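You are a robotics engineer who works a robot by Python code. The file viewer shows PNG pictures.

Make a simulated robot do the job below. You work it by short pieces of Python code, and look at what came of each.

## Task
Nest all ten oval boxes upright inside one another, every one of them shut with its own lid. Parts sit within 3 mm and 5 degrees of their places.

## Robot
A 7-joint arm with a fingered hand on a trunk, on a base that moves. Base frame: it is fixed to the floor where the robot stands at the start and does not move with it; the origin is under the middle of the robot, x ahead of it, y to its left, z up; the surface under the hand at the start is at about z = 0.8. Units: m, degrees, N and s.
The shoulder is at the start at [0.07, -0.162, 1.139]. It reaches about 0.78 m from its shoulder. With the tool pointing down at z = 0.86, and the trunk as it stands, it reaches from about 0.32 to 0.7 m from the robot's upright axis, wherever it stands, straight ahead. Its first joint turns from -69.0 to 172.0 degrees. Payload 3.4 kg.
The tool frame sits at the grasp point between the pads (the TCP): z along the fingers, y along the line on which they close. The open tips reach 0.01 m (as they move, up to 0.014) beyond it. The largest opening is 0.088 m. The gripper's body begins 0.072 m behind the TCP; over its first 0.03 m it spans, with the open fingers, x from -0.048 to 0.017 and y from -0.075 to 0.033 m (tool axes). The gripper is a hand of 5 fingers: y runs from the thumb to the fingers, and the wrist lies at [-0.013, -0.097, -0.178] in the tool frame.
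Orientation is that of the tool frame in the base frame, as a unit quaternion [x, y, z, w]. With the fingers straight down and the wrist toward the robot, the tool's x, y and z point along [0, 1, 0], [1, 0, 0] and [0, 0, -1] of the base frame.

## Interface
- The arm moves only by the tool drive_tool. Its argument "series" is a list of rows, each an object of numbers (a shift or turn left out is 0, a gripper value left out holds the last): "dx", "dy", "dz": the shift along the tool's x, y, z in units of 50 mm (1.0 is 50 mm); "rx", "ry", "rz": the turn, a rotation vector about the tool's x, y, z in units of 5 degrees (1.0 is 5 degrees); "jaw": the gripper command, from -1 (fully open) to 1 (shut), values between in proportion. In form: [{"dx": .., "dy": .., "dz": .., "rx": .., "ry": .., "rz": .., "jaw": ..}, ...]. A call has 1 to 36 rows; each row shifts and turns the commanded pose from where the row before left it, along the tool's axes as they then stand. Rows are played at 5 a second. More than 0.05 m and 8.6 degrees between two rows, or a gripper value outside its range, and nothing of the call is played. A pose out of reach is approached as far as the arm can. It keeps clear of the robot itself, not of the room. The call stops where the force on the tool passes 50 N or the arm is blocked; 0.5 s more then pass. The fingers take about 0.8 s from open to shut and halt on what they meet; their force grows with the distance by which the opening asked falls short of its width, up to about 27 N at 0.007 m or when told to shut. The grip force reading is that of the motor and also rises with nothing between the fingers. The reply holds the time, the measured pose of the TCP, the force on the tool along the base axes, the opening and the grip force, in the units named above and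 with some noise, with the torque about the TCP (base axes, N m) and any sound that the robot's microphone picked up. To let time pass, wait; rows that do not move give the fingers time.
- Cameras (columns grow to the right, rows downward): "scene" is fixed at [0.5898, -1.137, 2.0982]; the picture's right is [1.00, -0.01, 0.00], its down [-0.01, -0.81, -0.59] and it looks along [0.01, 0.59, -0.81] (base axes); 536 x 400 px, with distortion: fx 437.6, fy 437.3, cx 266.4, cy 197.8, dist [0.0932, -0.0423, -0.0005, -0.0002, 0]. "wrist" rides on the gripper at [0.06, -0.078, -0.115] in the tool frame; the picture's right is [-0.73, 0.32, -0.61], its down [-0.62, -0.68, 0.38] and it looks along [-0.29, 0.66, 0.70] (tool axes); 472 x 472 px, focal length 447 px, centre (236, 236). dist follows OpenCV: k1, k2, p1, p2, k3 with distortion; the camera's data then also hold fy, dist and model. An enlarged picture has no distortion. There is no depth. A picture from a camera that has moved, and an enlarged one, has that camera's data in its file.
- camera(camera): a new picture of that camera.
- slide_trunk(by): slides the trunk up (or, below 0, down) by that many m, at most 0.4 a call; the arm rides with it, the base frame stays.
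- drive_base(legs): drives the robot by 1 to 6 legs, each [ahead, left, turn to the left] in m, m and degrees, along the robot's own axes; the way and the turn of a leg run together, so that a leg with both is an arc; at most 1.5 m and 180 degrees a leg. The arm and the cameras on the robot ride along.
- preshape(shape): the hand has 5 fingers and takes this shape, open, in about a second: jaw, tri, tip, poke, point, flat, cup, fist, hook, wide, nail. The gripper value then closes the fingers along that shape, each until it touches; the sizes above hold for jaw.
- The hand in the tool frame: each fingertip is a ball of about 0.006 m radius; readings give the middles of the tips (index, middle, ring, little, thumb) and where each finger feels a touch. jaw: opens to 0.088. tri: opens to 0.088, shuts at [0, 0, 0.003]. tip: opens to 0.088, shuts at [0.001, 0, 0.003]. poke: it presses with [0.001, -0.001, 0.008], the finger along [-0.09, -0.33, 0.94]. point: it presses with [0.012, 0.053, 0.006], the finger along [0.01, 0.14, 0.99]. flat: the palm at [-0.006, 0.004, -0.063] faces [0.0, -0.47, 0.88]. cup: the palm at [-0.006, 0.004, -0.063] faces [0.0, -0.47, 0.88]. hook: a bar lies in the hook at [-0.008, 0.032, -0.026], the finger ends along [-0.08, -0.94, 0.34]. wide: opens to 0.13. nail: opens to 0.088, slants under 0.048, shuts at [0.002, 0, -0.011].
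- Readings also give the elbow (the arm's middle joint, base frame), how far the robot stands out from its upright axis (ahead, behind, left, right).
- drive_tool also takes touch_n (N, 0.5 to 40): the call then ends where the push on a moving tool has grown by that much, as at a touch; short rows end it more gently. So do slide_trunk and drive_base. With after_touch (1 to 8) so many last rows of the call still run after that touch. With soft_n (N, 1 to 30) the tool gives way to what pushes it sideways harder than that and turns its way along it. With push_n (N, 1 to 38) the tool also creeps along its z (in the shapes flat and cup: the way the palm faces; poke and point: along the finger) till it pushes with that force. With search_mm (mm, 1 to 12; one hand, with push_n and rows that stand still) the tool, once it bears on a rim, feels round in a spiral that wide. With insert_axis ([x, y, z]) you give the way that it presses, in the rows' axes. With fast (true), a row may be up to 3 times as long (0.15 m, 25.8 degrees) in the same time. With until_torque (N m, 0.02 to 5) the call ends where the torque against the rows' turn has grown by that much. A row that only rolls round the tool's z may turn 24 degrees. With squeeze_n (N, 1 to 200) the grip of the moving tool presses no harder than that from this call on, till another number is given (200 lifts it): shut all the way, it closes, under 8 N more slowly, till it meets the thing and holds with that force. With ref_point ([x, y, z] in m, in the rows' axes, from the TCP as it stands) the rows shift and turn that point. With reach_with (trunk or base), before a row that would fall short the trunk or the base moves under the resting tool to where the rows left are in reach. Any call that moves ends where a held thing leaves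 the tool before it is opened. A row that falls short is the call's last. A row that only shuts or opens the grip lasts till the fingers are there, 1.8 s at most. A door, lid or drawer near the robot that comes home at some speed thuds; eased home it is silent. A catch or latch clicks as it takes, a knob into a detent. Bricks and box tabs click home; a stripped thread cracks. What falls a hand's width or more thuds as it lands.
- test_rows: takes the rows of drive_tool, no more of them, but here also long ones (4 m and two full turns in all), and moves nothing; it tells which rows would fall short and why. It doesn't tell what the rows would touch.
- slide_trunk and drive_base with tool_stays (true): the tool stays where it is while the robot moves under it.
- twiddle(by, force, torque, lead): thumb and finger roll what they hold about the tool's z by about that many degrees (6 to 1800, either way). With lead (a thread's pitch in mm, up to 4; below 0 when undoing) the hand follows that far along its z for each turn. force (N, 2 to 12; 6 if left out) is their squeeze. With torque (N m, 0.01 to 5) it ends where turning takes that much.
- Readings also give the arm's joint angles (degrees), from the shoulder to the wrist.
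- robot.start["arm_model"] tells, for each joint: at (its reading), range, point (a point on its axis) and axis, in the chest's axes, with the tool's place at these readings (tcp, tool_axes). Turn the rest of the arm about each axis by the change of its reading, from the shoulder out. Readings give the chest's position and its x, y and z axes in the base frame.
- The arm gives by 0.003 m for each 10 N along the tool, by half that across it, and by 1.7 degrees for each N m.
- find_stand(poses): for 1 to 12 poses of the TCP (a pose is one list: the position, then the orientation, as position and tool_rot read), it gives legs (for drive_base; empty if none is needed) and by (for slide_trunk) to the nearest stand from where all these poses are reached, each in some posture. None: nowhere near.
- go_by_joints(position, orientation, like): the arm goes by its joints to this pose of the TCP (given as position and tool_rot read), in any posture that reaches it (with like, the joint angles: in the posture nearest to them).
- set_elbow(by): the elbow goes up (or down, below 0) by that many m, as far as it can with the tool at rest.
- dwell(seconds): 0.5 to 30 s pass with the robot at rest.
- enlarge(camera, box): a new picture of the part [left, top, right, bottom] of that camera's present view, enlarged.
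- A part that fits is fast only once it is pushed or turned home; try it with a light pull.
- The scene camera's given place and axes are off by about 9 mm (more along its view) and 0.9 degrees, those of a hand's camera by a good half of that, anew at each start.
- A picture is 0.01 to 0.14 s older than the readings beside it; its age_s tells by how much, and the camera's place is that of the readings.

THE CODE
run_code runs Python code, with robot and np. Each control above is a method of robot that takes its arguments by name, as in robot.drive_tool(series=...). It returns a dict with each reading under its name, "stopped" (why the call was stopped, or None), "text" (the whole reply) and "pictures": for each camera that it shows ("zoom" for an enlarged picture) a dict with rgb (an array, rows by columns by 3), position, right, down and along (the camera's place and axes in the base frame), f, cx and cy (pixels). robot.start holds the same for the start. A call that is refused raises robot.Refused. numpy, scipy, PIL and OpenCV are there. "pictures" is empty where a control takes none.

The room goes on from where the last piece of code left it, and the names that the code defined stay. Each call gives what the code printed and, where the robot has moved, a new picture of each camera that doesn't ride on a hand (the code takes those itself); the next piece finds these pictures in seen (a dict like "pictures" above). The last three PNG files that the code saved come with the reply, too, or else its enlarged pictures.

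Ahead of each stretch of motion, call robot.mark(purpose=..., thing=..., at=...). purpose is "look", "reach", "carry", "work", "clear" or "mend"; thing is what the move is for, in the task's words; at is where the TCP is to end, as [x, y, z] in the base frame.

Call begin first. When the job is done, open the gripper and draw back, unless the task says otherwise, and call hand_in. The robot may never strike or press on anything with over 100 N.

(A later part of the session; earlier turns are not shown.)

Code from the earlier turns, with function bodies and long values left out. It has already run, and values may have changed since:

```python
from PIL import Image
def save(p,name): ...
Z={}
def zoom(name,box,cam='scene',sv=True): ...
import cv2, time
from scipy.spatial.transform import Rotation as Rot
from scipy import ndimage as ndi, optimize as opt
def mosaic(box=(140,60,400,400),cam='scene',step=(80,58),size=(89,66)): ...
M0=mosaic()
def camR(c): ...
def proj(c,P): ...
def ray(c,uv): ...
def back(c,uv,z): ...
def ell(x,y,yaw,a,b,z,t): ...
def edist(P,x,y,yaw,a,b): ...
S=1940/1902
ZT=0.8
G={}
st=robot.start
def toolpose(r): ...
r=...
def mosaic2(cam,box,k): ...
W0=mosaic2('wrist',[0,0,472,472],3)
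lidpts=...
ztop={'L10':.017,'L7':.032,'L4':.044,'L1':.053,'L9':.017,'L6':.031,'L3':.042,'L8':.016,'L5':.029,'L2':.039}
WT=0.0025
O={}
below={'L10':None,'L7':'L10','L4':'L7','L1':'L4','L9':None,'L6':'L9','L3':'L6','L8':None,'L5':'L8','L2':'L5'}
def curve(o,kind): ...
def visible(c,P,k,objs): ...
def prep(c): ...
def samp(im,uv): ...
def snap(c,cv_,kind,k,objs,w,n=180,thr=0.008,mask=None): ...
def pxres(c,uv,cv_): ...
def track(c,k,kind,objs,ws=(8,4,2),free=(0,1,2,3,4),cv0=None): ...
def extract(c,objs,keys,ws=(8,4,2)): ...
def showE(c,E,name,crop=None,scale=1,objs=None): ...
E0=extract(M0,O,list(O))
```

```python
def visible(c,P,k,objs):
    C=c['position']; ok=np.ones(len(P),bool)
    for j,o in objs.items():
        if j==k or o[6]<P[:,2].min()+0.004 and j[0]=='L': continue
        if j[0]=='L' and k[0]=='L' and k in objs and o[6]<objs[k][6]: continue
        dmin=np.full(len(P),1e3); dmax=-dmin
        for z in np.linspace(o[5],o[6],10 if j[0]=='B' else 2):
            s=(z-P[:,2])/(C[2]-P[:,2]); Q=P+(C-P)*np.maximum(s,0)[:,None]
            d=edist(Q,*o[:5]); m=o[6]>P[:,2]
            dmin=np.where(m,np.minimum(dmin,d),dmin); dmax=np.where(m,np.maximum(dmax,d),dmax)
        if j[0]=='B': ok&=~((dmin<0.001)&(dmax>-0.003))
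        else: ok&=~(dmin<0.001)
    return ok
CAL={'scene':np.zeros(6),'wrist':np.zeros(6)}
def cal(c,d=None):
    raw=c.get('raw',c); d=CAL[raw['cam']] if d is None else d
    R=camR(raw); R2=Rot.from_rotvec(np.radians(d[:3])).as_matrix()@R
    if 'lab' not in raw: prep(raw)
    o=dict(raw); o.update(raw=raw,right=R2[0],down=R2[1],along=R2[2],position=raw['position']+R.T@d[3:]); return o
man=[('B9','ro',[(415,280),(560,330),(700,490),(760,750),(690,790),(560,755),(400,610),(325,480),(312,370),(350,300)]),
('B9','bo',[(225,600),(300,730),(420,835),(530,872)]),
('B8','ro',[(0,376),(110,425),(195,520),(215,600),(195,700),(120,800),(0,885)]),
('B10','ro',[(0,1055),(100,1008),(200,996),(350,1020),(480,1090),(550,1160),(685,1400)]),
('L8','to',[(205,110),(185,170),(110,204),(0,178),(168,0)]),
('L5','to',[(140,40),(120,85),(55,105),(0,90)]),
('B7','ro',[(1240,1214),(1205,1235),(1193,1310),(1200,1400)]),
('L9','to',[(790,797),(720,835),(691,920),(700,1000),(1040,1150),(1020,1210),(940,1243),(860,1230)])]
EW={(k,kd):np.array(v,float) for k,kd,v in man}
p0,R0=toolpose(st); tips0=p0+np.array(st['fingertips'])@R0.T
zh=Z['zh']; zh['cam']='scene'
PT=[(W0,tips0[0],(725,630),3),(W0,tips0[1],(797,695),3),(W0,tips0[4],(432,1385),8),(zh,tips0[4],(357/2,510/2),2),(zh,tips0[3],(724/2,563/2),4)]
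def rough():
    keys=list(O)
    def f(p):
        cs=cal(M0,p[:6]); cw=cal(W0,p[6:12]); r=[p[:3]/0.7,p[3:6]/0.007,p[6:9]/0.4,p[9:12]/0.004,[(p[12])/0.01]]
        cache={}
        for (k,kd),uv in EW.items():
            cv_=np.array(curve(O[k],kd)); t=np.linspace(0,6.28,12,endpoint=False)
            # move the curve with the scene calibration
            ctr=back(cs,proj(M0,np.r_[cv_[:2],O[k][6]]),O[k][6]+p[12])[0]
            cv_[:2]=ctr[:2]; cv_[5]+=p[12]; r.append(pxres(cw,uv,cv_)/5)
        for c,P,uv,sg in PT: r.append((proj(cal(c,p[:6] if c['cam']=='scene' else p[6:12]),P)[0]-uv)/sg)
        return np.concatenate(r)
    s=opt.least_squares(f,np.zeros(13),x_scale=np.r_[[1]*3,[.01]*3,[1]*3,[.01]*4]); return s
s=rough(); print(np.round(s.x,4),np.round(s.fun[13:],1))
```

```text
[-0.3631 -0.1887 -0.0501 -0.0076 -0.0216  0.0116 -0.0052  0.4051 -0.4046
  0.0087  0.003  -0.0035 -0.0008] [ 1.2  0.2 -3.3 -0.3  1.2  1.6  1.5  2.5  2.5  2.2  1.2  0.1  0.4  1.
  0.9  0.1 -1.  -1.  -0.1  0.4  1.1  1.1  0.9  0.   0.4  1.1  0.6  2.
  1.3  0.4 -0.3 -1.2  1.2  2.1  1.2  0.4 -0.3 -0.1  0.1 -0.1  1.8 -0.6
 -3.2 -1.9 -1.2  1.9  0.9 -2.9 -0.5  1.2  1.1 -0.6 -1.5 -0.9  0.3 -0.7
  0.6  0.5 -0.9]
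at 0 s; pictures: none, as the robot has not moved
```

```python
CAL['scene']=s.x[:6].copy(); CAL['wrist']=s.x[6:12].copy()
cs=cal(M0)
for k in O:
    ctr=back(cs,proj(M0,np.r_[O[k][:2],O[k][6]]),O[k][6])[0]; O[k][:2]=ctr[:2]
def hand_mask(c,poly):
    m=np.zeros(c['rgb'].shape[:2],np.uint8); cv2.fillPoly(m,[np.array(poly,np.int32)],1); return m.astype(bool)
W0['mask']=hand_mask(W0,[(670,620),(700,570),(850,470),(1080,350),(1414,420),(1414,1400),(1250,1230),(1175,1060),(880,1220),(800,1270),(660,1365),(630,1414),(345,1414),(360,1350),(480,1165),(555,1150),(690,1010),(720,910),(820,780),(750,730)])
cw=cal(W0)
# B1 from the wrist picture
b1=np.array([(280,221),(315,232),(325,255),(305,284),(270,292),(240,280),(232,258),(248,231)],float)
P=back(cw,b1,0.819); c=P.mean(0); q=opt.least_squares(lambda p:edist(P,*p),[c[0],c[1],170,.027,.017],x_scale=[1,1,500,1,1]).x; print(q)
O['B1']=np.r_[q,0.8,0.819]
E0=extract(cs,O,list(O),ws=(10,5,2)); E0.pop(('L1','bo'),None)
EW0={}
for (k,kd),uv in EW.items():
    cv_=np.array(curve(O[k],kd)); c0=cv_.copy()
    def f(p): q=cv_.copy(); q[:5]=p; return np.r_[pxres(cw,uv,q),(p-c0[:5])/np.array([.01,.01,2,.002,.002])]
    cv_[:5]=opt.least_squares(f,cv_[:5],x_scale=[1,1,500,1,1]).x
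    pts,cv_=track(cw,k,kd,O,(5,3,2),cv0=cv_); EW0[k,kd]=pts
    if kd=='ro':
        cv_[3:5]-=WT; EW0[k,'ri']=track(cw,k,'ri',O,(3,2),cv0=cv_)[0]
    if kd=='to':
        cv_[5]=O[k][5]; EW0[k,'bo']=track(cw,k,'bo',O,(10,4,2),free=(5,),cv0=cv_)[0]
EW0.update(extract(cw,O,['B1']))
print({k:len(v) for k,v in EW0.items()}); showE(cw,EW0,'e1.png'); showE(cs,E0,'e0.png',crop=(150,100,1450,1850))
```

```text
[9.38447392e-01 1.13676097e-01 1.73369863e+02 2.75006174e-02
 1.60544556e-02]
{('B9', 'ro'): 151, ('B9', 'ri'): 151, ('B9', 'bo'): 32, ('B8', 'ro'): 67, ('B8', 'ri'): 67, ('B10', 'ro'): 44, ('B10', 'ri'): 44, ('L8', 'to'): 56, ('L8', 'bo'): 26, ('L5', 'to'): 48, ('L5', 'bo'): 28, ('B7', 'ro'): 50, ('B7', 'ri'): 51, ('L9', 'to'): 52, ('L9', 'bo'): 27, ('B1', 'ro'): 180, ('B1', 'ri'): 180, ('B1', 'bo'): 71}
at 0 s; pictures: e1.png, e0.png
```

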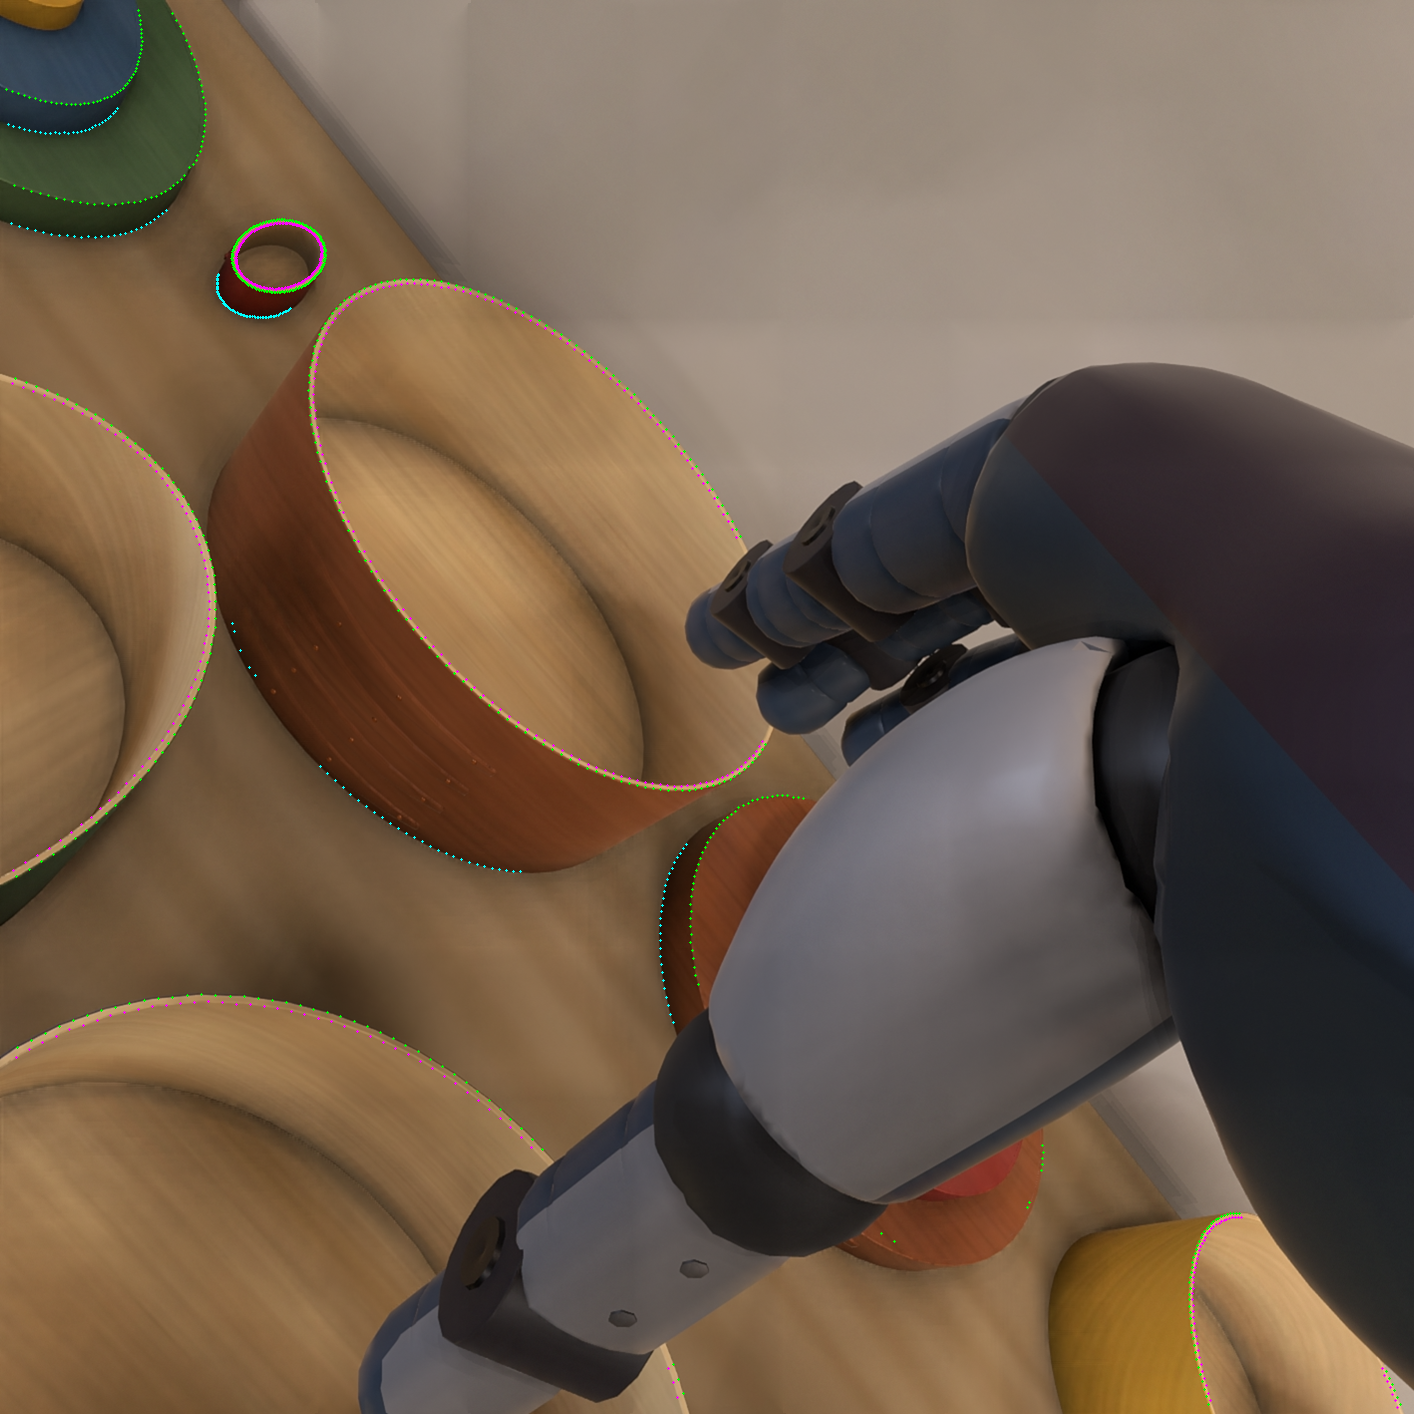

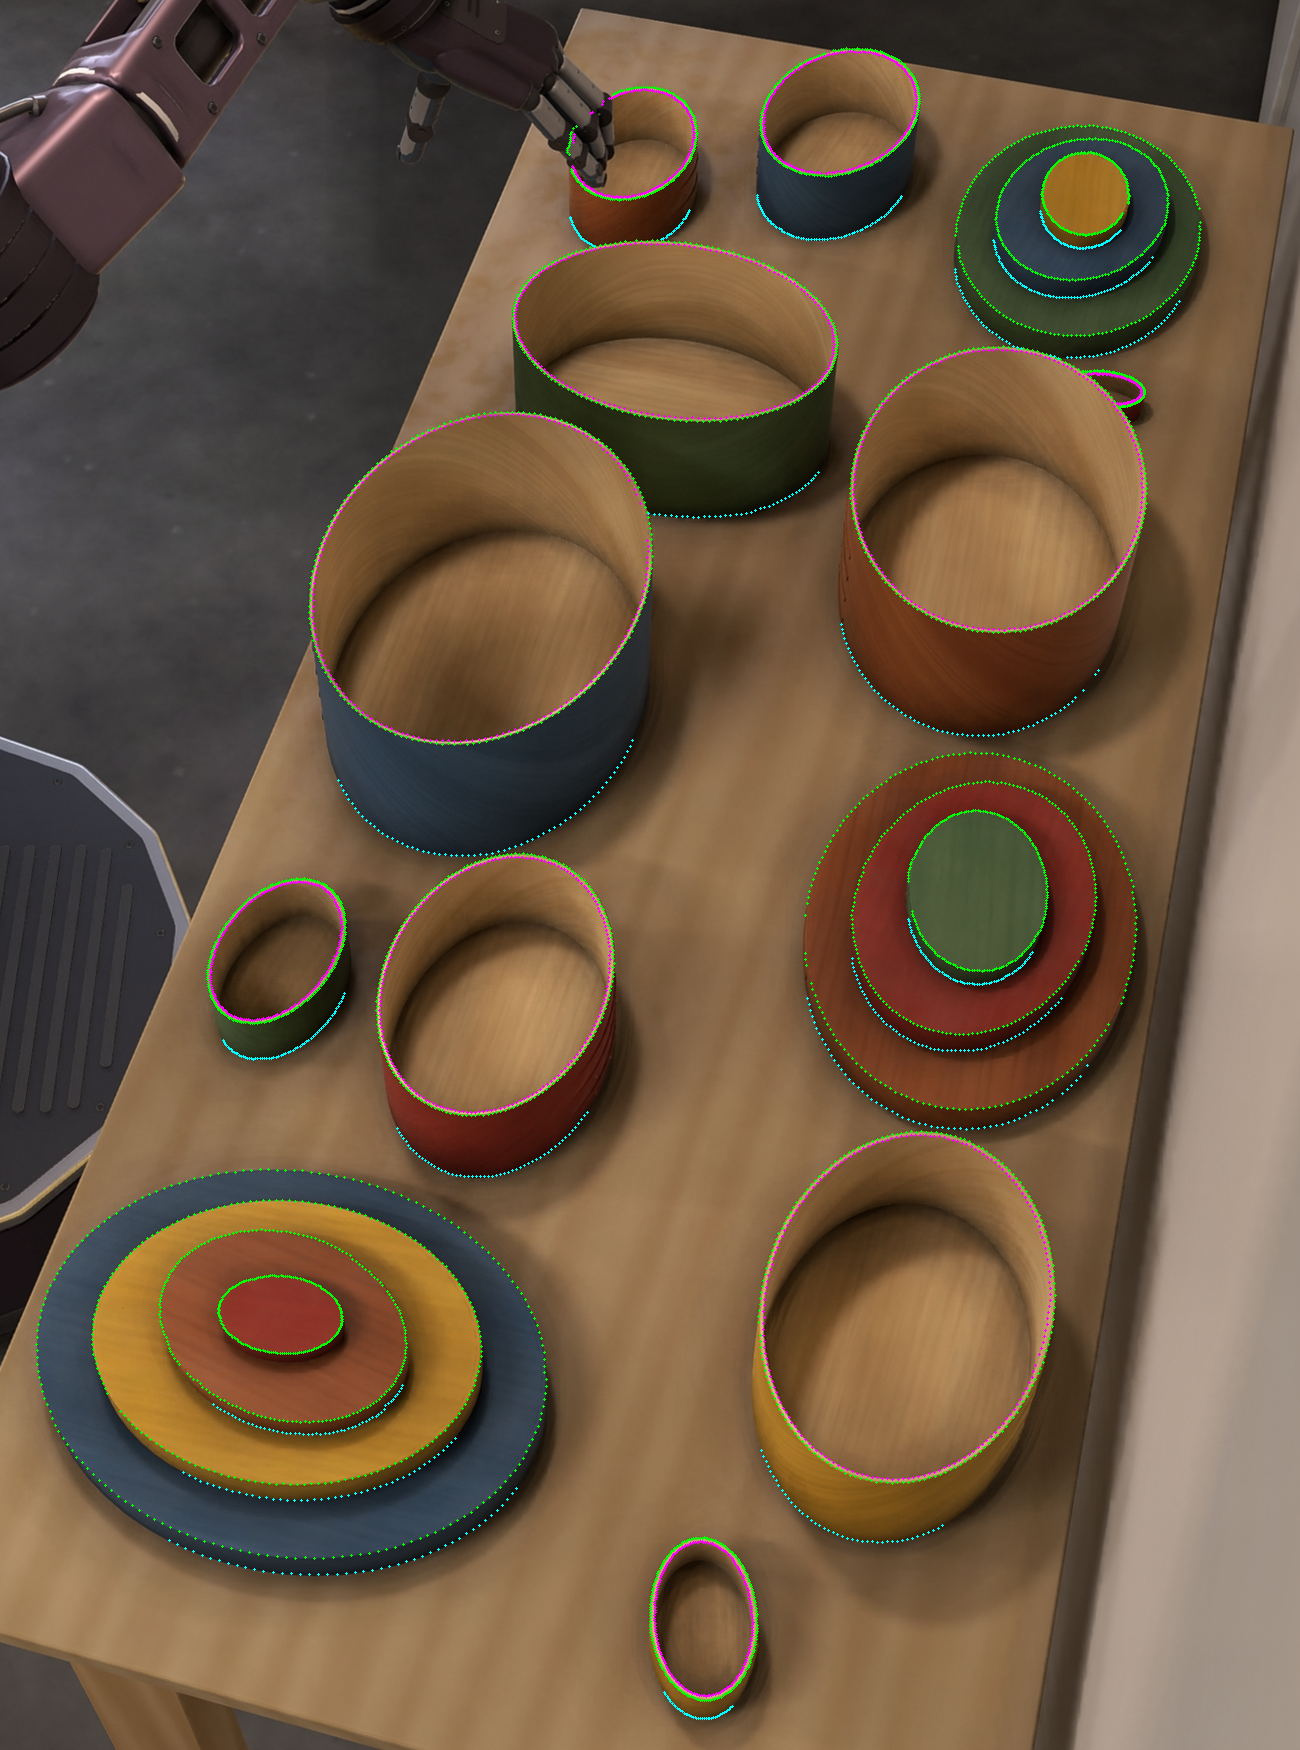

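```python
PAR={'scene':CAL['scene'].copy(),'wrist':CAL['wrist'].copy(),'zt':np.array([0.8]),'wt':np.array([0.002])}
for k,o in O.items(): PAR['s'+k]=np.array([o[3],o[4],o[6]-o[5]]); PAR['p'+k]=o[:3].copy()
PAR['sL1'][2]=0.011
BLK=[]  # (names, fn, robust)
def addprior(name,mu,sg): BLK.append(([name],lambda P,name=name,mu=np.array(mu,float),sg=np.array(sg,float):(P[name]-mu)/sg,False,'prior'+name))
addprior('scene',[0]*6,[.7]*3+[.008,.008,.014]); addprior('wrist',[0]*6,[.4]*3+[.004,.004,.006]); addprior('zt',[.8],[.01]); addprior('sL1',[.03,.02,.011],[1,1,.0005])
def under(k):
    u=[]; 
    while below.get(k): k=below[k]; u.append(k)
    return u
NP=[0]
def addpic(c,E,inst=None,sg=1.0,name=None,posenoise=None):
    """inst: k -> (pose param, list of shape keys stacked beneath or a z param name)"""
    raw=c.get('raw',c); NP[0]+=1; nm=name or 'pic%d'%NP[0]; PAR['b'+nm]=np.zeros(1); addprior('b'+nm,[0],[1])
    PAR['n'+nm]=np.zeros(6); addprior('n'+nm,[0]*6,posenoise or([.05]*3+[.0004]*3 if raw['cam']=='wrist' else [.001]*3+[1e-5]*3))
    light={k:v for k,v in raw.items() if k not in('rgb','lab','mask')}; light['lab']=None
    for (k,kd),uv in E.items():
        if len(uv)<8: continue
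        pn,un=(inst or {}).get(k,('p'+k,under(k)))
        uv=uv[::2] if len(uv)>100 else uv
        zn=[un] if isinstance(un,str) else ['s'+u for u in un]
        def fn(P,k=k,kd=kd,uv=uv,pn=pn,un=un):
            cc=cal(light,P[light['cam']]+P['n'+nm]); a,b,h=P['s'+k]
            z0=P['zt'][0]+(P[un][0] if isinstance(un,str) else sum(P['s'+u][2] for u in un))
            w=P['wt'][0] if kd=='ri' else 0
            r=pxres(cc,uv,(*P[pn],a-w,b-w,z0 if kd=='bo' else z0+h))
            r=r-{'ro':1,'ri':-1}.get(kd,0)*P['b'+nm][0]
            return r/(sg*(2 if kd=='bo' else 1))
        BLK.append(([light['cam'],'n'+nm,'b'+nm,'zt','wt','s'+k,pn]+zn,fn,True,nm+k+kd))
    return nm
def addpt(c,P3,uv,sg,nm=None):
    raw=c.get('raw',c); light={k:v for k,v in raw.items() if k not in('rgb','lab','mask')}; light['lab']=None
    BLK.append(([light['cam']]+(['n'+nm] if nm else []),lambda P:(proj(cal(light,P[light['cam']]+(P['n'+nm] if nm else 0)),P3)[0]-uv)/sg,False,'pt'))
def solve(it=6,verbose=True):
    names=list(PAR); off={}; n=0
    for k in names: off[k]=n; n+=len(PAR[k])
    for _ in range(it):
        H=np.eye(n)*1e-6; g=np.zeros(n); tot=0
        for ns,fn,rob,_l in BLK:
            r=fn(PAR); idx=[]; J=[]
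            for k in dict.fromkeys(ns):
                for i in range(len(PAR[k])):
                    v=PAR[k][i]; PAR[k][i]=v+1e-6; J.append((fn(PAR)-r)/1e-6); PAR[k][i]=v; idx.append(off[k]+i)
            J=np.array(J).T; w=1/(1+(r/1.0)**2) if rob else np.ones(len(r))
            H[np.ix_(idx,idx)]+=J.T@(J*w[:,None]); g[idx]+=J.T@(w*r); tot+=np.sum(w*r*r)
        d=-np.linalg.solve(H,g)
        for k in names: PAR[k]+=d[off[k]:off[k]+len(PAR[k])]
    C=np.linalg.inv(H); SD={k:np.sqrt(np.diag(C)[off[k]:off[k]+len(PAR[k])]) for k in names}
    CAL['scene']=PAR['scene'].copy(); CAL['wrist']=PAR['wrist'].copy()
    if verbose:
        print('cost',round(tot,1))
        for k in('scene','wrist','zt','wt'): print(k,np.round(PAR[k],4),'+-',np.round(SD[k],4))
    return SD
addpic(M0,E0,name='M0'); addpic(W0,EW0,name='W0')
for c,P3,uv,sg in PT: addpt(c,P3,np.array(uv,float),sg,'W0' if c is W0 else None)
SD=solve(8)
def report():
    for k in sorted([k for k in O],key=lambda k:(k[0],int(k[1:]))):
        a,b,h=PAR['s'+k]; print(k,np.round(PAR['p'+k],4),'L,W,H',np.round(np.array([2*a,2*b,h])*1000,1),np.round(SD['p'+k][:2]*1000,1))
report(); print(PAR['bM0'],PAR['bW0'])
for ns,fn,rob,l in BLK:
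    r=fn(PAR)
    if np.sqrt(np.mean(r**2))>0.6: print(l,np.round(np.sqrt(np.mean(r**2)),2),np.round(r[:6],1))
```

```text
cost 285.7
scene [-0.7201  0.1917  0.1381  0.0041 -0.0102  0.0025] +- [0.0444 0.1432 0.1873 0.0044 0.0026 0.0091]
wrist [-0.1556 -0.446  -0.2731  0.0059  0.0034 -0.0047] +- [0.1513 0.1087 0.1658 0.0006 0.0007 0.001 ]
zt [0.8023] +- [0.0028]
wt [0.0018] +- [0.0001]
B1 [9.427000e-01 1.099000e-01 1.735521e+02] L,W,H [54.9 33.  19.1] [3.  1.6]
B2 [ 0.6452 -0.7207 90.5483] L,W,H [77.7 51.4 31.1] [2.8 4.7]
B3 [ 0.414  -0.3466 65.2047] L,W,H [100.   69.6  40.7] [1.6 2.2]
B4 [ 0.6251  0.3267 71.5872] L,W,H [123.   88.5  50.8] [1.8 2.3]
B5 [ 0.775   0.3479 61.6184] L,W,H [145.6 106.2  61. ] [2.5 2.4]
B6 [ 0.54   -0.3863 73.3116] L,W,H [169.1 124.9  71.8] [1.5 2.5]
B7 [ 0.75   -0.5799 70.8525] L,W,H [192.2 143.3  82.2] [2.5 3.9]
B8 [6.487000e-01 9.570000e-02 1.650312e+02] L,W,H [214.8 161.5  92.4] [1.2 0.8]
B9 [ 8.45100e-01 -5.08000e-02  7.72887e+01] L,W,H [237.9 180.  102.8] [2.2 1.2]
B10 [ 0.5284 -0.1273 75.5203] L,W,H [260.8 198.4 113.4] [0.6 0.9]
L1 [  0.4353  -0.5818 170.8306] L,W,H [62.9 41.2 11. ] [2.4 3.7]
L2 [ 0.9441  0.2689 77.5664] L,W,H [86.4 60.  12.7] [3.3 2.3]
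L3 [ 0.8127 -0.3188 81.871 ] L,W,H [109.1  78.5  13.9] [2.2 2.4]
L4 [  0.4353  -0.5822 154.9475] L,W,H [131.7  96.2  16.1] [2.4 3.7]
L5 [ 0.9438  0.2679 62.2528] L,W,H [154.8 115.4  17.6] [3.3 2.2]
L6 [ 0.8125 -0.3197 65.8023] L,W,H [177.5 133.4  18.9] [2.2 2.4]
L7 [  0.4356  -0.5824 169.0933] L,W,H [200.7 151.8  21.4] [2.4 3.7]
L8 [ 0.9437  0.2671 70.6377] L,W,H [223.1 169.9  22.1] [3.3 2.2]
L9 [ 0.8123 -0.3203 74.5058] L,W,H [245.9 188.7  23.8] [2.2 2.4]
L10 [  0.4357  -0.5825 164.3281] L,W,H [269.1 206.9  24.9] [2.4 3.7]
[0.31635398] [0.32270067]
priorscene 0.72 [-1.   0.3  0.2  0.5 -1.3  0.2]
priorwrist 0.95 [-0.4 -1.1 -0.7  1.5  0.9 -0.8]
W0B9bo 0.84 [-2.8 -2.4 -1.4 -1.4 -1.6  0.3]
W0L9to 2.35 [-0.7 -0.7 -0.1 -0.2 -0.4 -0.1]
pt 1.2 [1.1 1.3]
pt 1.19 [-1.1 -1.3]
pt 0.83 [-1.1  0.3]
pt 0.81 [-0.3 -1.1]
at 0 s; pictures: none, as the robot has not moved
```

```python
def updO():
    for k in O:
        a,b,h=PAR['s'+k]; z0=PAR['zt'][0]+sum(PAR['s'+u][2] for u in under(k)); O[k]=np.r_[PAR['p'+k],a,b,z0,z0+h]
updO(); WT=0.0019
cs=cal(M0); TC=back(cs,np.array([(717,106),(1415,226),(49,1668),(1140,1940)])*S,PAR['zt'][0]); print(TC, np.degrees(np.arctan2(*(TC[0]-TC[2])[[1,0]])))
AM=robot.start['arm_model']; JP=np.array(AM['point']); JA=np.array(AM['axis']); JA/=np.linalg.norm(JA,axis=1)[:,None]; J0=np.array(AM['at']); JR=np.array(AM['range'])
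TA=np.array(AM['tool_axes']).T
def rodr(a,t):
    K=np.array([[0,-a[2],a[1]],[a[2],0,-a[0]],[-a[1],a[0],0]]); return np.eye(3)+np.sin(t)*K+(1-np.cos(t))*K@K
def fk(q):
    R=np.eye(3); t=np.zeros(3); pts=[]; ax=[]
    for i in range(7):
        pts.append(R@JP[i]+t); ax.append(R@JA[i])
        Ri=rodr(JA[i],np.radians(q[i]-J0[i])); t=t+R@(JP[i]-Ri@JP[i]); R=R@Ri
    return R@np.array(AM['tcp'])+t,R@TA,np.array(pts),np.array(ax)
def Rz(d): return Rot.from_euler('z',d,degrees=True).as_matrix()
def ik(p,R,stand,q0=None,it=80,center=0.15):
    """stand: x,y,heading,chest z"""
    B=Rz(stand[2]); pc=B.T@(np.array(p)-[stand[0],stand[1],stand[3]]); Rc=B.T@R
    q=np.array(J0 if q0 is None else q0,float); mid=JR.mean(1); half=(JR[:,1]-JR[:,0])/2
    for i in range(it):
        t,Rt,pts,ax=fk(q); e=np.r_[pc-t,0.3*Rot.from_matrix(Rc@Rt.T).as_rotvec()]
        J=np.r_[np.cross(ax,t-pts).T,0.3*ax.T]; Jp=J.T@np.linalg.inv(J@J.T+1e-4*np.eye(6))
        gq=-((q-mid)/half)**5*center*(i<it-10)
        dq=Jp@e+(np.eye(7)-Jp@J)@gq; dq*=min(1,0.3/np.abs(dq).max()) if np.abs(dq).max()>0 else 1
        q=np.clip(q+np.degrees(dq),JR[:,0],JR[:,1])
    t,Rt,pts,ax=fk(q); err=np.linalg.norm(np.r_[pc-t,0.3*Rot.from_matrix(Rc@Rt.T).as_rotvec()])
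    return q,err,np.minimum(q-JR[:,0],JR[:,1]-q).min(),pts@B.T+[stand[0],stand[1],stand[3]]
def Rdown(yaw,tx=0,ty=0):
    """tool down, tool y at this yaw; then turned about tool x and y"""
    return Rz(yaw)@np.array([[0,1,0],[1,0,0],[0,0,-1.]])@Rot.from_euler('XY',[tx,ty],degrees=True).as_matrix()
print(np.linalg.norm(JP[3]-JP[1]),np.linalg.norm(JP[5]-JP[3]),TA.T@(JP[5]-AM['tcp']),TA.T@(JP[6]-AM['tcp']),TA.T@JA[6])
EN=np.array([np.cos(np.radians(-15.4)),np.sin(np.radians(-15.4)),0]); EU=np.array([-EN[1],EN[0],0])
for hz in(1.139,1.25):
  for stand in[(0,0,0,hz),(*(0.15*EN+0.1*EU)[:2],0,hz)]:
    print(stand)
    for nm,p,yaw in[('nest',[.528,-.127,.87],-15),('nest',[.528,-.127,.93],75),('nestnear',[.44,-.10,.93],-15),('nestnear hi',[.44,-.10,1.04],-15),('nestfar',[.62,-.15,.93],-15),('nestfar hi',[.62,-.15,1.04],-15),('B9near',[.757,-.03,.895],-13),('B9near hi',[.757,-.03,1.04],-13),('B8',[.628,.018,.885],75),('B8l',[.67,.173,.885],75)]:
        q,e,m,_=ik(p,Rdown(yaw),stand); print('  ',nm,np.round(q),round(e,4),round(m))
```

```text
[[ 0.58830271  0.54387358  0.80227882]
 [ 1.12347595  0.39520055  0.80227882]
 [ 0.24687747 -0.70052239  0.80227882]
 [ 0.78768823 -0.83307719  0.80227882]] 74.65729914302045
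0.3102283191457544 0.2626450837156485 [-0.01263114 -0.0968222  -0.17788088] [-0.01267407 -0.0637661  -0.13394765] [3.74012762e-05 6.01822535e-01 7.98631150e-01]
(0, 0, 0, 1.139)
   nest [  96.   38. -117.  110. -133.   69.  -78.] 0.0 12
   nest [  66.   41.  -56.   85.  -87.   76. -172.] 0.2493 0
   nestnear [ 116.   33. -128.  132. -125.   74.  -58.] 0.0 7
   nestnear hi [ 134.   36. -123.  130. -103.   73.  -72.] 0.0 8
   nestfar [  99.   34. -111.   86. -119.   62. -101.] 0.0 19
   nestfar hi [ 114.   33. -114.   84. -104.   67. -109.] 0.0 14
   B9near [  87.   -1. -113.   27. -100.   50. -126.] 0.0426 22
   B9near hi [  99.   -3. -104.   22.  -97.   64. -138.] 0.0436 17
   B8 [  79.   -1.  -63.   16.  -85.   69. -172.] 0.3934 0
   B8l [  80.  -20.  -70.    4.  -81.   60. -172.] 0.3743 0
(np.float64(0.17116992238379738), np.float64(0.0565761228003897), 0, 1.139)
   nest [  99.   59. -129.  144. -151.   81.  -64.] 0.0293 0
   nest [  51.   76.  -52.  128.  -80.   62. -172.] 0.2004 0
   nestnear [ 136.   57. -147.  144. -139.   81.  -48.] 0.2411 0
   nestnear hi [ 161.   61. -125.  144.  -88.   81.  -67.] 0.1766 0
   nestfar [ 104.   62. -114.  132. -131.   76.  -87.] 0.0 5
   nestfar hi [ 129.   60. -118.  130. -109.   78.  -95.] 0.0 3
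   B9near [  98.   28. -115.   94. -124.   64.  -87.] 0.0 17
   B9near hi [ 118.   27. -117.   93. -103.   68.  -98.] 0.0 13
   B8 [  81.   44.  -92.  107.  -90.   47. -172.] 0.1198 0
   B8l [  85.   15.  -97.   85.  -90.   44. -172.] 0.077 0
(0, 0, 0, 1.25)
   nest [  77.   35. -113.   98. -148.   65.  -76.] 0.0 16
   nest [  57.   38.  -61.   76.  -89.   65. -172.] 0.3067 0
   nestnear [  94.   32. -129.  125. -145.   77.  -54.] 0.0 4
   nestnear hi [ 116.   33. -128.  132. -125.   74.  -58.] 0.0 7
   nestfar [  83.   32. -109.   79. -132.   56.  -96.] 0.0 25
   nestfar hi [  99.   34. -111.   86. -119.   62. -101.] 0.0 19
   B9near [  70.  -10. -114.    2.  -94.   41. -138.] 0.0825 0
   B9near hi [  89.   -3. -108.   23. -100.   54. -131.] 0.0428 20
   B8 [  67.    0.  -64.   19.  -85.   59. -172.] 0.4198 0
   B8l [  69.  -17.  -72.    9.  -82.   50. -172.] 0.3896 0
(np.float64(0.17116992238379738), np.float64(0.0565761228003897), 0, 1.25)
   nest [  65.   58. -115.  134. -164.   81.  -67.] 0.045 0
   nest [  56.   73.  -80.  120.  -88.   43. -172.] 0.2438 0
   nestnear [  92.   34. -147.  144. -164.   81.  -28.] 0.0878 0
   nestnear hi [ 136.   56. -147.  144. -139.   81.  -47.] 0.2401 0
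   nestfar [  75.   60. -104.  125. -151.   72.  -84.] 0.0 9
   nestfar hi [ 104.   62. -114.  132. -131.   76.  -87.] 0.0 5
   B9near [  81.   25. -113.   84. -138.   60.  -84.] 0.0 21
   B9near hi [ 103.   28. -116.   95. -119.   65.  -89.] 0.0 16
   B8 [  78.   38. -110.   97.  -91.   28. -172.] 0.1519 0
   B8l [  75.   11. -105.   73.  -90.   33. -172.] 0.1199 0
at 0 s; pictures: none, as the robot has not moved
```

```python
import itertools
def best_ik(p,R,stand,seeds=None):
    seeds=seeds or [np.array([100,34,-111,86,-119,62,-101.]),np.array([60,40,-60,90,-90,50,-150.]),np.array([130,40,-140,110,-140,60,-30.])]
    res=[ik(p,R,stand,q0=s,it=50) for s in seeds]; ok=[r for r in res if r[1]<1e-3]
    return max(ok,key=lambda r:r[2]) if ok else None
t=time.time()
for dz in(-0.25,):
  for yaw in(-105,-75,-45,-15,15,45,60,75):
    print('dz',dz,'yaw',yaw,' y=',[-.45,-.3,-.15,0,.15,.3])
    for x in(.35,.45,.55,.62,.7):
        row=[]
        for y in(-.45,-.3,-.15,0,.15,.3):
            r=best_ik([x,y,1.139+dz],Rdown(yaw),(0,0,0,1.139)); row.append('  .' if r is None else '%3d'%r[2])
        print('   x',x,' '.join(row))
print(time.time()-t)
```

```text
dz -0.25 yaw -105  y= [-0.45, -0.3, -0.15, 0, 0.15, 0.3]
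   x 0.35   .   .   5   3   .   .
   x 0.45   .   .   0   .   .   .
   x 0.55   .   .   .   .   .   .
   x 0.62   .   .   .   .   .   .
   x 0.7   .   .   .   .   .   .
dz -0.25 yaw -75  y= [-0.45, -0.3, -0.15, 0, 0.15, 0.3]
   x 0.35   .   .   3   6   .   .
   x 0.45   .   0   4   2   .   .
   x 0.55   6   2   2   .   .   .
   x 0.62  12   3   0   .   .   .
   x 0.7   .   .   .   .   .   .
dz -0.25 yaw -45  y= [-0.45, -0.3, -0.15, 0, 0.15, 0.3]
   x 0.35  18   .   .   8   .   .
   x 0.45  14   .   4   7   .   .
   x 0.55  20   8   7   6   .   .
   x 0.62  26  14   9   5   .   .
   x 0.7   .  22  13   .   .   .
dz -0.25 yaw -15  y= [-0.45, -0.3, -0.15, 0, 0.15, 0.3]
   x 0.35  24   0   .   6   .   .
   x 0.45  33  16   5  10   7   .
   x 0.55  25  24  14  13   9   .
   x 0.62  10  30  21  17   2   .
   x 0.7   .  25  28  18   .   .
dz -0.25 yaw 15  y= [-0.45, -0.3, -0.15, 0, 0.15, 0.3]
   x 0.35   .   8   .   0  10   .
   x 0.45   .  22  15  14  16   .
   x 0.55   .  12  32  25  21   .
   x 0.62   .   .  31  33  14   .
   x 0.7   .   .   2  16   .   .
dz -0.25 yaw 45  y= [-0.45, -0.3, -0.15, 0, 0.15, 0.3]
   x 0.35   .   .   1   2  19   1
   x 0.45   .   .  13  24  30   3
   x 0.55   .   .   .  20  27   .
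   x 0.62   .   .   .   .   .   .
   x 0.7   .   .   .   .   .   .
dz -0.25 yaw 60  y= [-0.45, -0.3, -0.15, 0, 0.15, 0.3]
   x 0.35   .   .   .   6  23   5
   x 0.45   .   .   .  21  33   5
   x 0.55   .   .   .   .   .   .
   x 0.62   .   .   .   .   .   .
   x 0.7   .   .   .   .   .   .
dz -0.25 yaw 75  y= [-0.45, -0.3, -0.15, 0, 0.15, 0.3]
   x 0.35   .   .   .  11  27   7
   x 0.45   .   .   .   .   4   .
   x 0.55   .   .   .   .   .   .
   x 0.62   .   .   .   .   .   .
   x 0.7   .   .   .   .   .   .
37.25533723831177
at 0 s; pictures: none, as the robot has not moved
```

```python
LAST=[robot.start]; LOG=[]
def brief(r):
    LAST[0]=r; LOG.append({k:v for k,v in r.items() if k not in('pictures',)})
    p,R=toolpose(r)
    print('t',r['time_s'],'stop',r['stopped'],'p',r['position'],'yaw %.1f'%np.degrees(np.arctan2(R[1,1],R[0,1])),'zaxis',np.round(R[:,2],3),'F',r['wrist_force'],'T',r['torque'],'gap',r['finger_gap'],'ff',r['finger_force'])
    ex={k:v for k,v in r.items() if k not in robot.start and k!='taken'}
    print('   q',r['joint angles'],'base',r['robot x, y, heading'],'chest',r['chest position'],ex if ex else '')
    return r
def pose(): return toolpose(LAST[0])
def tips(r=None):
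    r=r or LAST[0]; p,R=toolpose(r); return p+np.array(r['fingertips'])@R.T
robot.mark(purpose='reach',thing='orange box 9',at=[0.83,-0.11,0.9])
r=brief(robot.preshape(shape='wide')); print(r['text'])
z=mosaic2('scene',[205,60,294,126],6); Image.fromarray((255*(cv2.resize(z['rgb'],None,fx=2,fy=2,interpolation=cv2.INTER_CUBIC)/255.)**0.6).astype(np.uint8)).save('zh.png'); ZH2=z
w=mosaic2('wrist',[0,0,472,472],2); save(w,'w.png'); W1=w
print(proj(cal(z),tips())*2,proj(cal(w),tips()))
```

```text
t 0.9 stop None p [0.5469, -0.0349, 1.1586] yaw 0.0 zaxis [-0.003  0.003 -1.   ] F [-0.3, 0.0, -1.2] T [-0.03, -0.02, 0.02] gap 0.1287 ff 0.0
   q [122.6, 25.3, -97.3, 90.2, -94.0, 80.8, -114.5] base [-0.0007, -0.0058, 0.1] chest [0.0016, -0.0013, 1.1387] 
time_s: 0.9
position: [0.5469, -0.0349, 1.1586]
tool_rot: [0.707, 0.707, 0.0, -0.002]
wrist_force: [-0.3, 0.0, -1.2]
torque: [-0.03, -0.02, 0.02]
finger_gap: 0.1287
finger_force: 0.0
shape: wide
fingertips: [[0.0048, 0.0702, -0.0109], [-0.0089, 0.0703, -0.0102], [-0.0233, 0.0699, -0.0129], [-0.0382, 0.0629, -0.0291], [-0.001, -0.0702, -0.0122]]
joint angles: [122.6, 25.3, -97.3, 90.2, -94.0, 80.8, -114.5]
elbow: [0.3163, -0.2664, 1.2941]
trunk travel left (down, up): [-0.625, 0.315]
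robot x, y, heading: [-0.0007, -0.0058, 0.1]
stands out: [0.629, 0.261, 0.261, 0.335]
chest position: [0.0016, -0.0013, 1.1387]
chest axes: [[1.0, 0.0, -0.0009], [0.0, 1.0, 0.0012], [0.0009, -0.0012, 1.0]]
[[800.67924519 460.34837925]
 [801.71673083 496.68702142]
 [801.06488701 525.33145302]
 [775.6473607  516.07520511]
 [274.42822998 472.42588055]] [[ 549.41582965  338.60661981]
 [ 591.05047441  381.44301347]
 [ 643.7166922   419.26038665]
 [ 742.7456175   453.06875135]
 [ 270.12530809 1100.34926786]]
at 1 s; pictures: scene, zh.png, w.png
```

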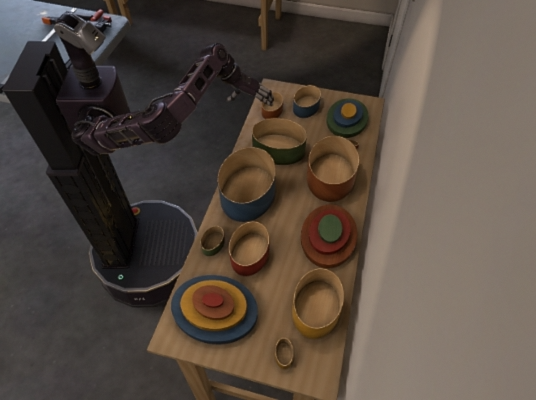

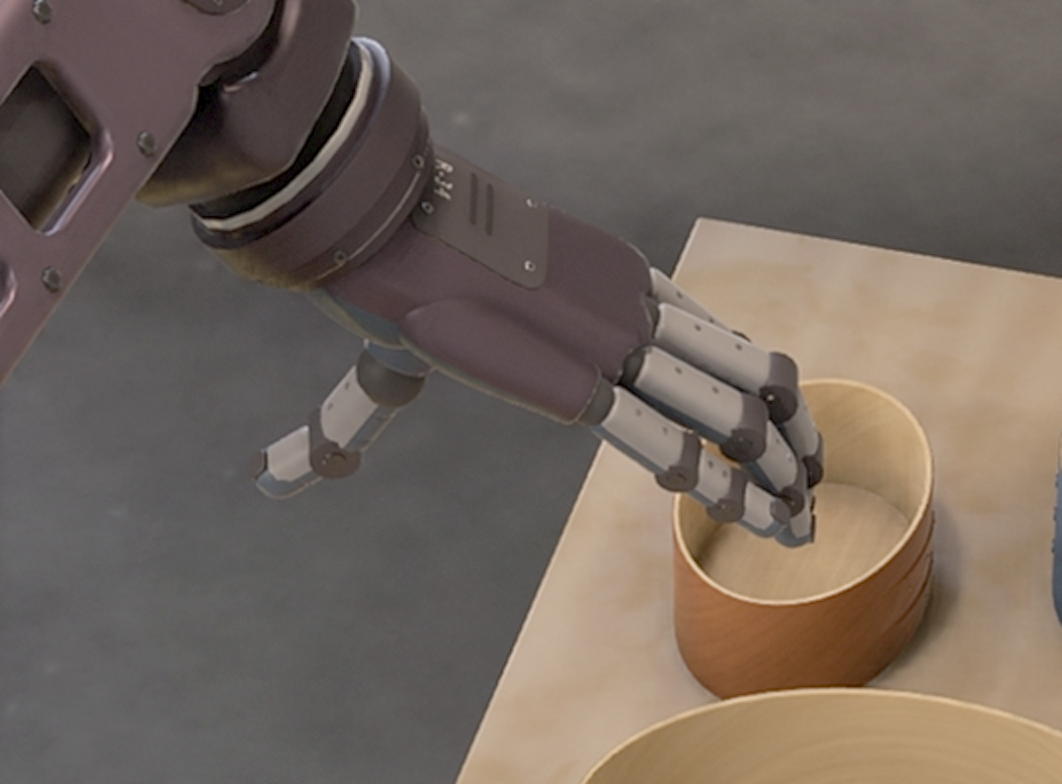

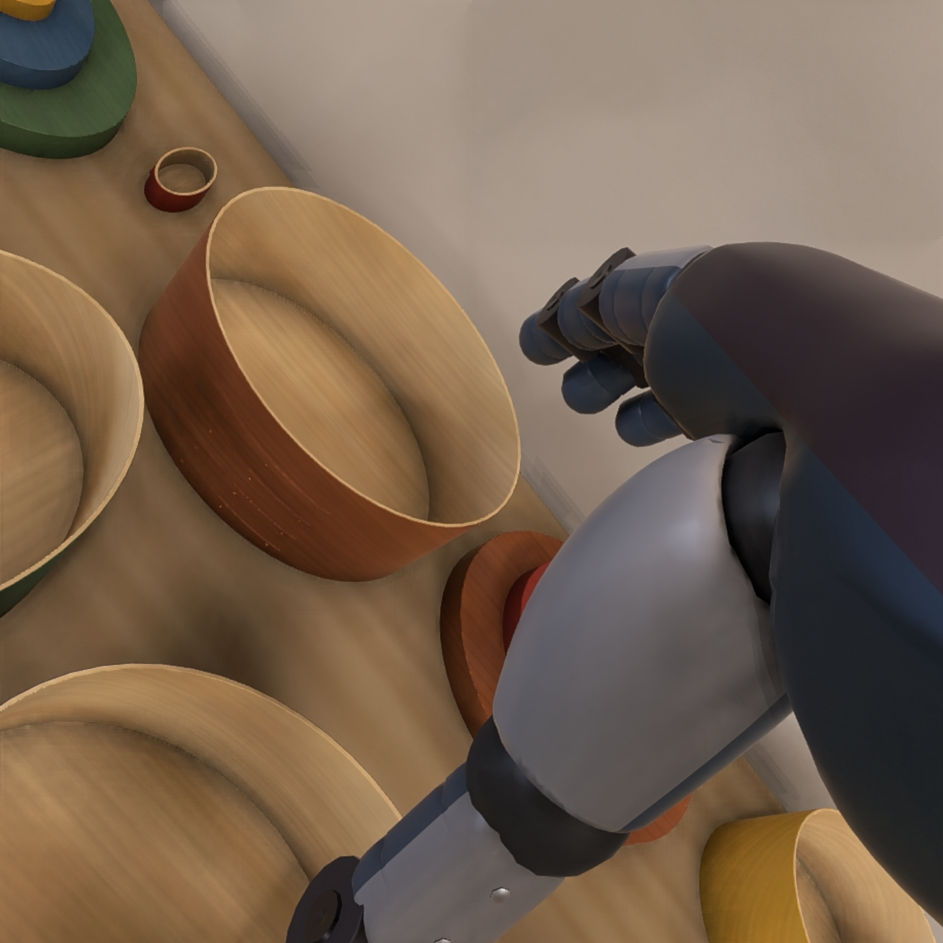

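```python
from scipy.spatial.transform import Slerp
JAW=[-1.0]
def path(wps,start=None,v=0.04,w=7.0,blend=0.04,ease=True,nmin=1):
    """wps: (p,R[,jaw]) ; rounded corners, eased; returns list of (p,R,jaw)"""
    p0,R0=start or pose(); Pn=[np.array(p0)]; Rn=[R0]; Jn=[JAW[0]]
    for q in wps: Pn.append(np.array(q[0],float)); Rn.append(q[1] if q[1] is not None else Rn[-1]); Jn.append(q[2] if len(q)>2 else Jn[-1])
    Pn=np.array(Pn); seg=[max(np.linalg.norm(Pn[i+1]-Pn[i])/v,np.degrees(Rot.from_matrix(Rn[i].T@Rn[i+1]).magnitude())/w,1e-3) for i in range(len(Pn)-1)]
    T=np.r_[0,np.cumsum(seg)]; sl=Slerp(T,Rot.from_matrix(np.array(Rn)))
    lin=lambda t:np.array([np.interp(t,T,Pn[:,i]) for i in range(3)])
    def at(t):
        for i in range(1,len(T)-1):
            ha=min(blend/max(np.linalg.norm(Pn[i]-Pn[i-1]),1e-6),0.5)*seg[i-1]; hb=min(blend/max(np.linalg.norm(Pn[i+1]-Pn[i]),1e-6),0.5)*seg[i]
            if T[i]-ha<t<T[i]+hb:
                u=(t-T[i]+ha)/(ha+hb); return (1-u)**2*lin(T[i]-ha)+2*u*(1-u)*Pn[i]+u*u*lin(T[i]+hb)
        return lin(t)
    n=max(int(np.ceil(T[-1]))+(2 if ease and T[-1]>1 else 0),nmin)
    while True:
        sp=np.ones(n)
        if ease and n>=4: sp[0]=.45; sp[-1]=.3; sp[-2]=.7
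        ts=np.cumsum(sp)/sp.sum()*T[-1]; ts[-1]=T[-1]; ts=np.minimum(ts,T[-1])
        out=[(at(t),sl(t).as_matrix(),float(np.interp(t,T,Jn))) for t in ts]
        pp=np.array([p0]+[o[0] for o in out])
        if np.linalg.norm(np.diff(pp,axis=0),axis=1).max()<0.049 and np.diff(np.r_[0,ts]).max()*w<8.5: return out
        n+=1
def torows(seq,start=None):
    p,R=start or pose(); rows=[]
    for q,Q,j in seq:
        d=R.T@(q-p)/0.05; rv=np.degrees(Rot.from_matrix(R.T@Q).as_rotvec())/5
        rows.append(dict(dx=float(d[0]),dy=float(d[1]),dz=float(d[2]),rx=float(rv[0]),ry=float(rv[1]),rz=float(rv[2]),jaw=float(np.clip(j,-1,1)))); p,R=q,Q
    return rows
def stand():
    r=LAST[0]; c=r['chest position']; A=np.array(r['chest axes']); return (c[0],c[1],np.degrees(np.arctan2(A[0][1],A[0][0])),c[2])
def go(wps,test=False,v=0.04,w=7.0,blend=0.04,ease=True,nmin=1,still=0,start=None,**kw):
    seq=path(wps,start=start,v=v,w=w,blend=blend,ease=ease,nmin=nmin); rows=torows(seq,start)+[{} for _ in range(still)]
    rows=[r or dict(dx=0.0) for r in rows]
    if test: print(len(rows),robot.test_rows(series=rows[:36])['text']); return
    for i in range(0,len(rows),36):
        r=robot.drive_tool(series=rows[i:i+36],**kw)
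        if r['stopped']: break
    JAW[0]=seq[-1][2]; brief(r); p,R=pose()
    print('   rows',len(rows),'err mm',np.round((p-seq[-1][0])*1000,1),'deg',np.round(np.degrees(Rot.from_matrix(R@seq[-1][1].T).as_rotvec()),2))
    return r
def drive(x,y,h,**kw):
    s=stand(); d=Rz(-s[2])@np.array([x-s[0],y-s[1],0]); dh=h-s[2]
    # a leg with a turn is an arc: undo the bend
    th=np.radians(dh); k=(th/2)/np.sin(th/2) if abs(th)>1e-4 else 1; d2=k*Rz(-dh/2)@d
    return brief(robot.drive_base(legs=[[float(d2[0]),float(d2[1]),float(dh)]],**kw))
def rel(o,u,v,z): 
    return np.r_[(np.r_[o[:2],0]+Rz(o[2])@[u,v,0])[:2],z]
def scan(poses,stands):
    out=[]
    for s_ in stands:
        m=[]
        for p,R in poses:
            r=best_ik(p,R,s_,seeds=[np.array([100,34,-111,86,-119,62,-101.])]); m.append(-1 if r is None else r[2])
        out.append((min(m),s_,np.round(m)))
    out.sort(key=lambda a:-a[0])
    for o in out[:6]: print(np.round(o[1],3),o[2],'n=%.3f'%(EN[:2]@o[1][:2]))
g9=rel(O['B9'],0,0.089,0.895); R9=Rdown(O['B9'][2]-90,-20); gn=rel(O['B10'],0,0.089,0.925); Rn_=Rdown(O['B10'][2]-90,-20); print(g9,gn)
scan([(g9,R9),(g9+[0,0,.14],R9),(gn,Rn_),(gn+[0,0,.11],Rn_)],[(x,y,0,z) for x in(0,.04,.08,.12) for y in(0,.1,.2) for z in(1.139,1.22)])
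```

```text
[ 0.75825075 -0.03124344  0.895     ] [ 0.44225536 -0.10502399  0.925     ]
[0.    0.    0.    1.139] [18. 23. -1.  1.] n=0.000
[0.   0.   0.   1.22] [-1. 22. -1. -1.] n=0.000
[0.    0.1   0.    1.139] [28. 32. -1. -1.] n=-0.027
[0.   0.1  0.   1.22] [10. 33. -1. -1.] n=-0.027
[0.    0.2   0.    1.139] [31. 38. -1.  4.] n=-0.053
[0.   0.2  0.   1.22] [10. 36. -1.  5.] n=-0.053
at 1 s; pictures: none, as the robot has not moved
```

```python
SHAPE=['wide']
def jawfor(gap): return 1-2*gap/(0.13 if SHAPE[0]=='wide' else 0.088)
robot.mark(purpose='reach',thing='orange box 9',at=g9.tolist())
pre=g9+[-0.005,0.001,0.06]
go([(pre,R9,jawfor(0.045))],test=True)
r=go([(pre,R9,jawfor(0.045))]); print(r['fingertips'])
W2=mosaic2('wrist',[0,0,472,472],3); c=cal(W2); showE(c,{},'w.png',objs=O,scale=0.7)
S2=mosaic2('scene',[240,110,329,176],6); c=cal(S2); im=(255*(S2['rgb']/255.)**0.7).astype(np.uint8); im=cv2.resize(im,None,fx=2,fy=2,interpolation=cv2.INTER_CUBIC)
for u in proj(c,tips())*2+.5: cv2.circle(im,(int(u[0]),int(u[1])),3,(255,0,0),-1)
Image.fromarray(im).save('s.png')
```

```text
10 every row is in reach
fingertips at the last pose, as now bent (base frame): [[0.815, -0.038, 0.991], [0.812, -0.051, 0.99], [0.808, -0.065, 0.993], [0.793, -0.077, 1.005], [0.685, -0.014, 0.943]]
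t 4.2 stop None p [0.753, -0.0296, 0.9549] yaw -12.6 zaxis [ 0.33  -0.074 -0.941] F [0.6, -0.5, -0.3] T [0.03, -0.01, 0.0] gap 0.0442 ff 0.1
   q [94.4, -0.3, -120.1, 40.3, -122.2, 47.1, -100.1] base [-0.0007, -0.0058, 0.1] chest [0.0021, -0.0008, 1.1382] {"joints allow a turn about the tool's z of": [10.0, -30.0]}
   rows 10 err mm [-0.3  0.6 -0.1] deg [0.03 0.25 0.1 ]
[[0.0047, 0.0279, 0.0023], [-0.0084, 0.0282, 0.0031], [-0.0235, 0.0298, 0.0004], [-0.0354, 0.0302, -0.0097], [0.0, -0.0289, 0.0022]]
at 4 s; pictures: scene, w.png, s.png
```

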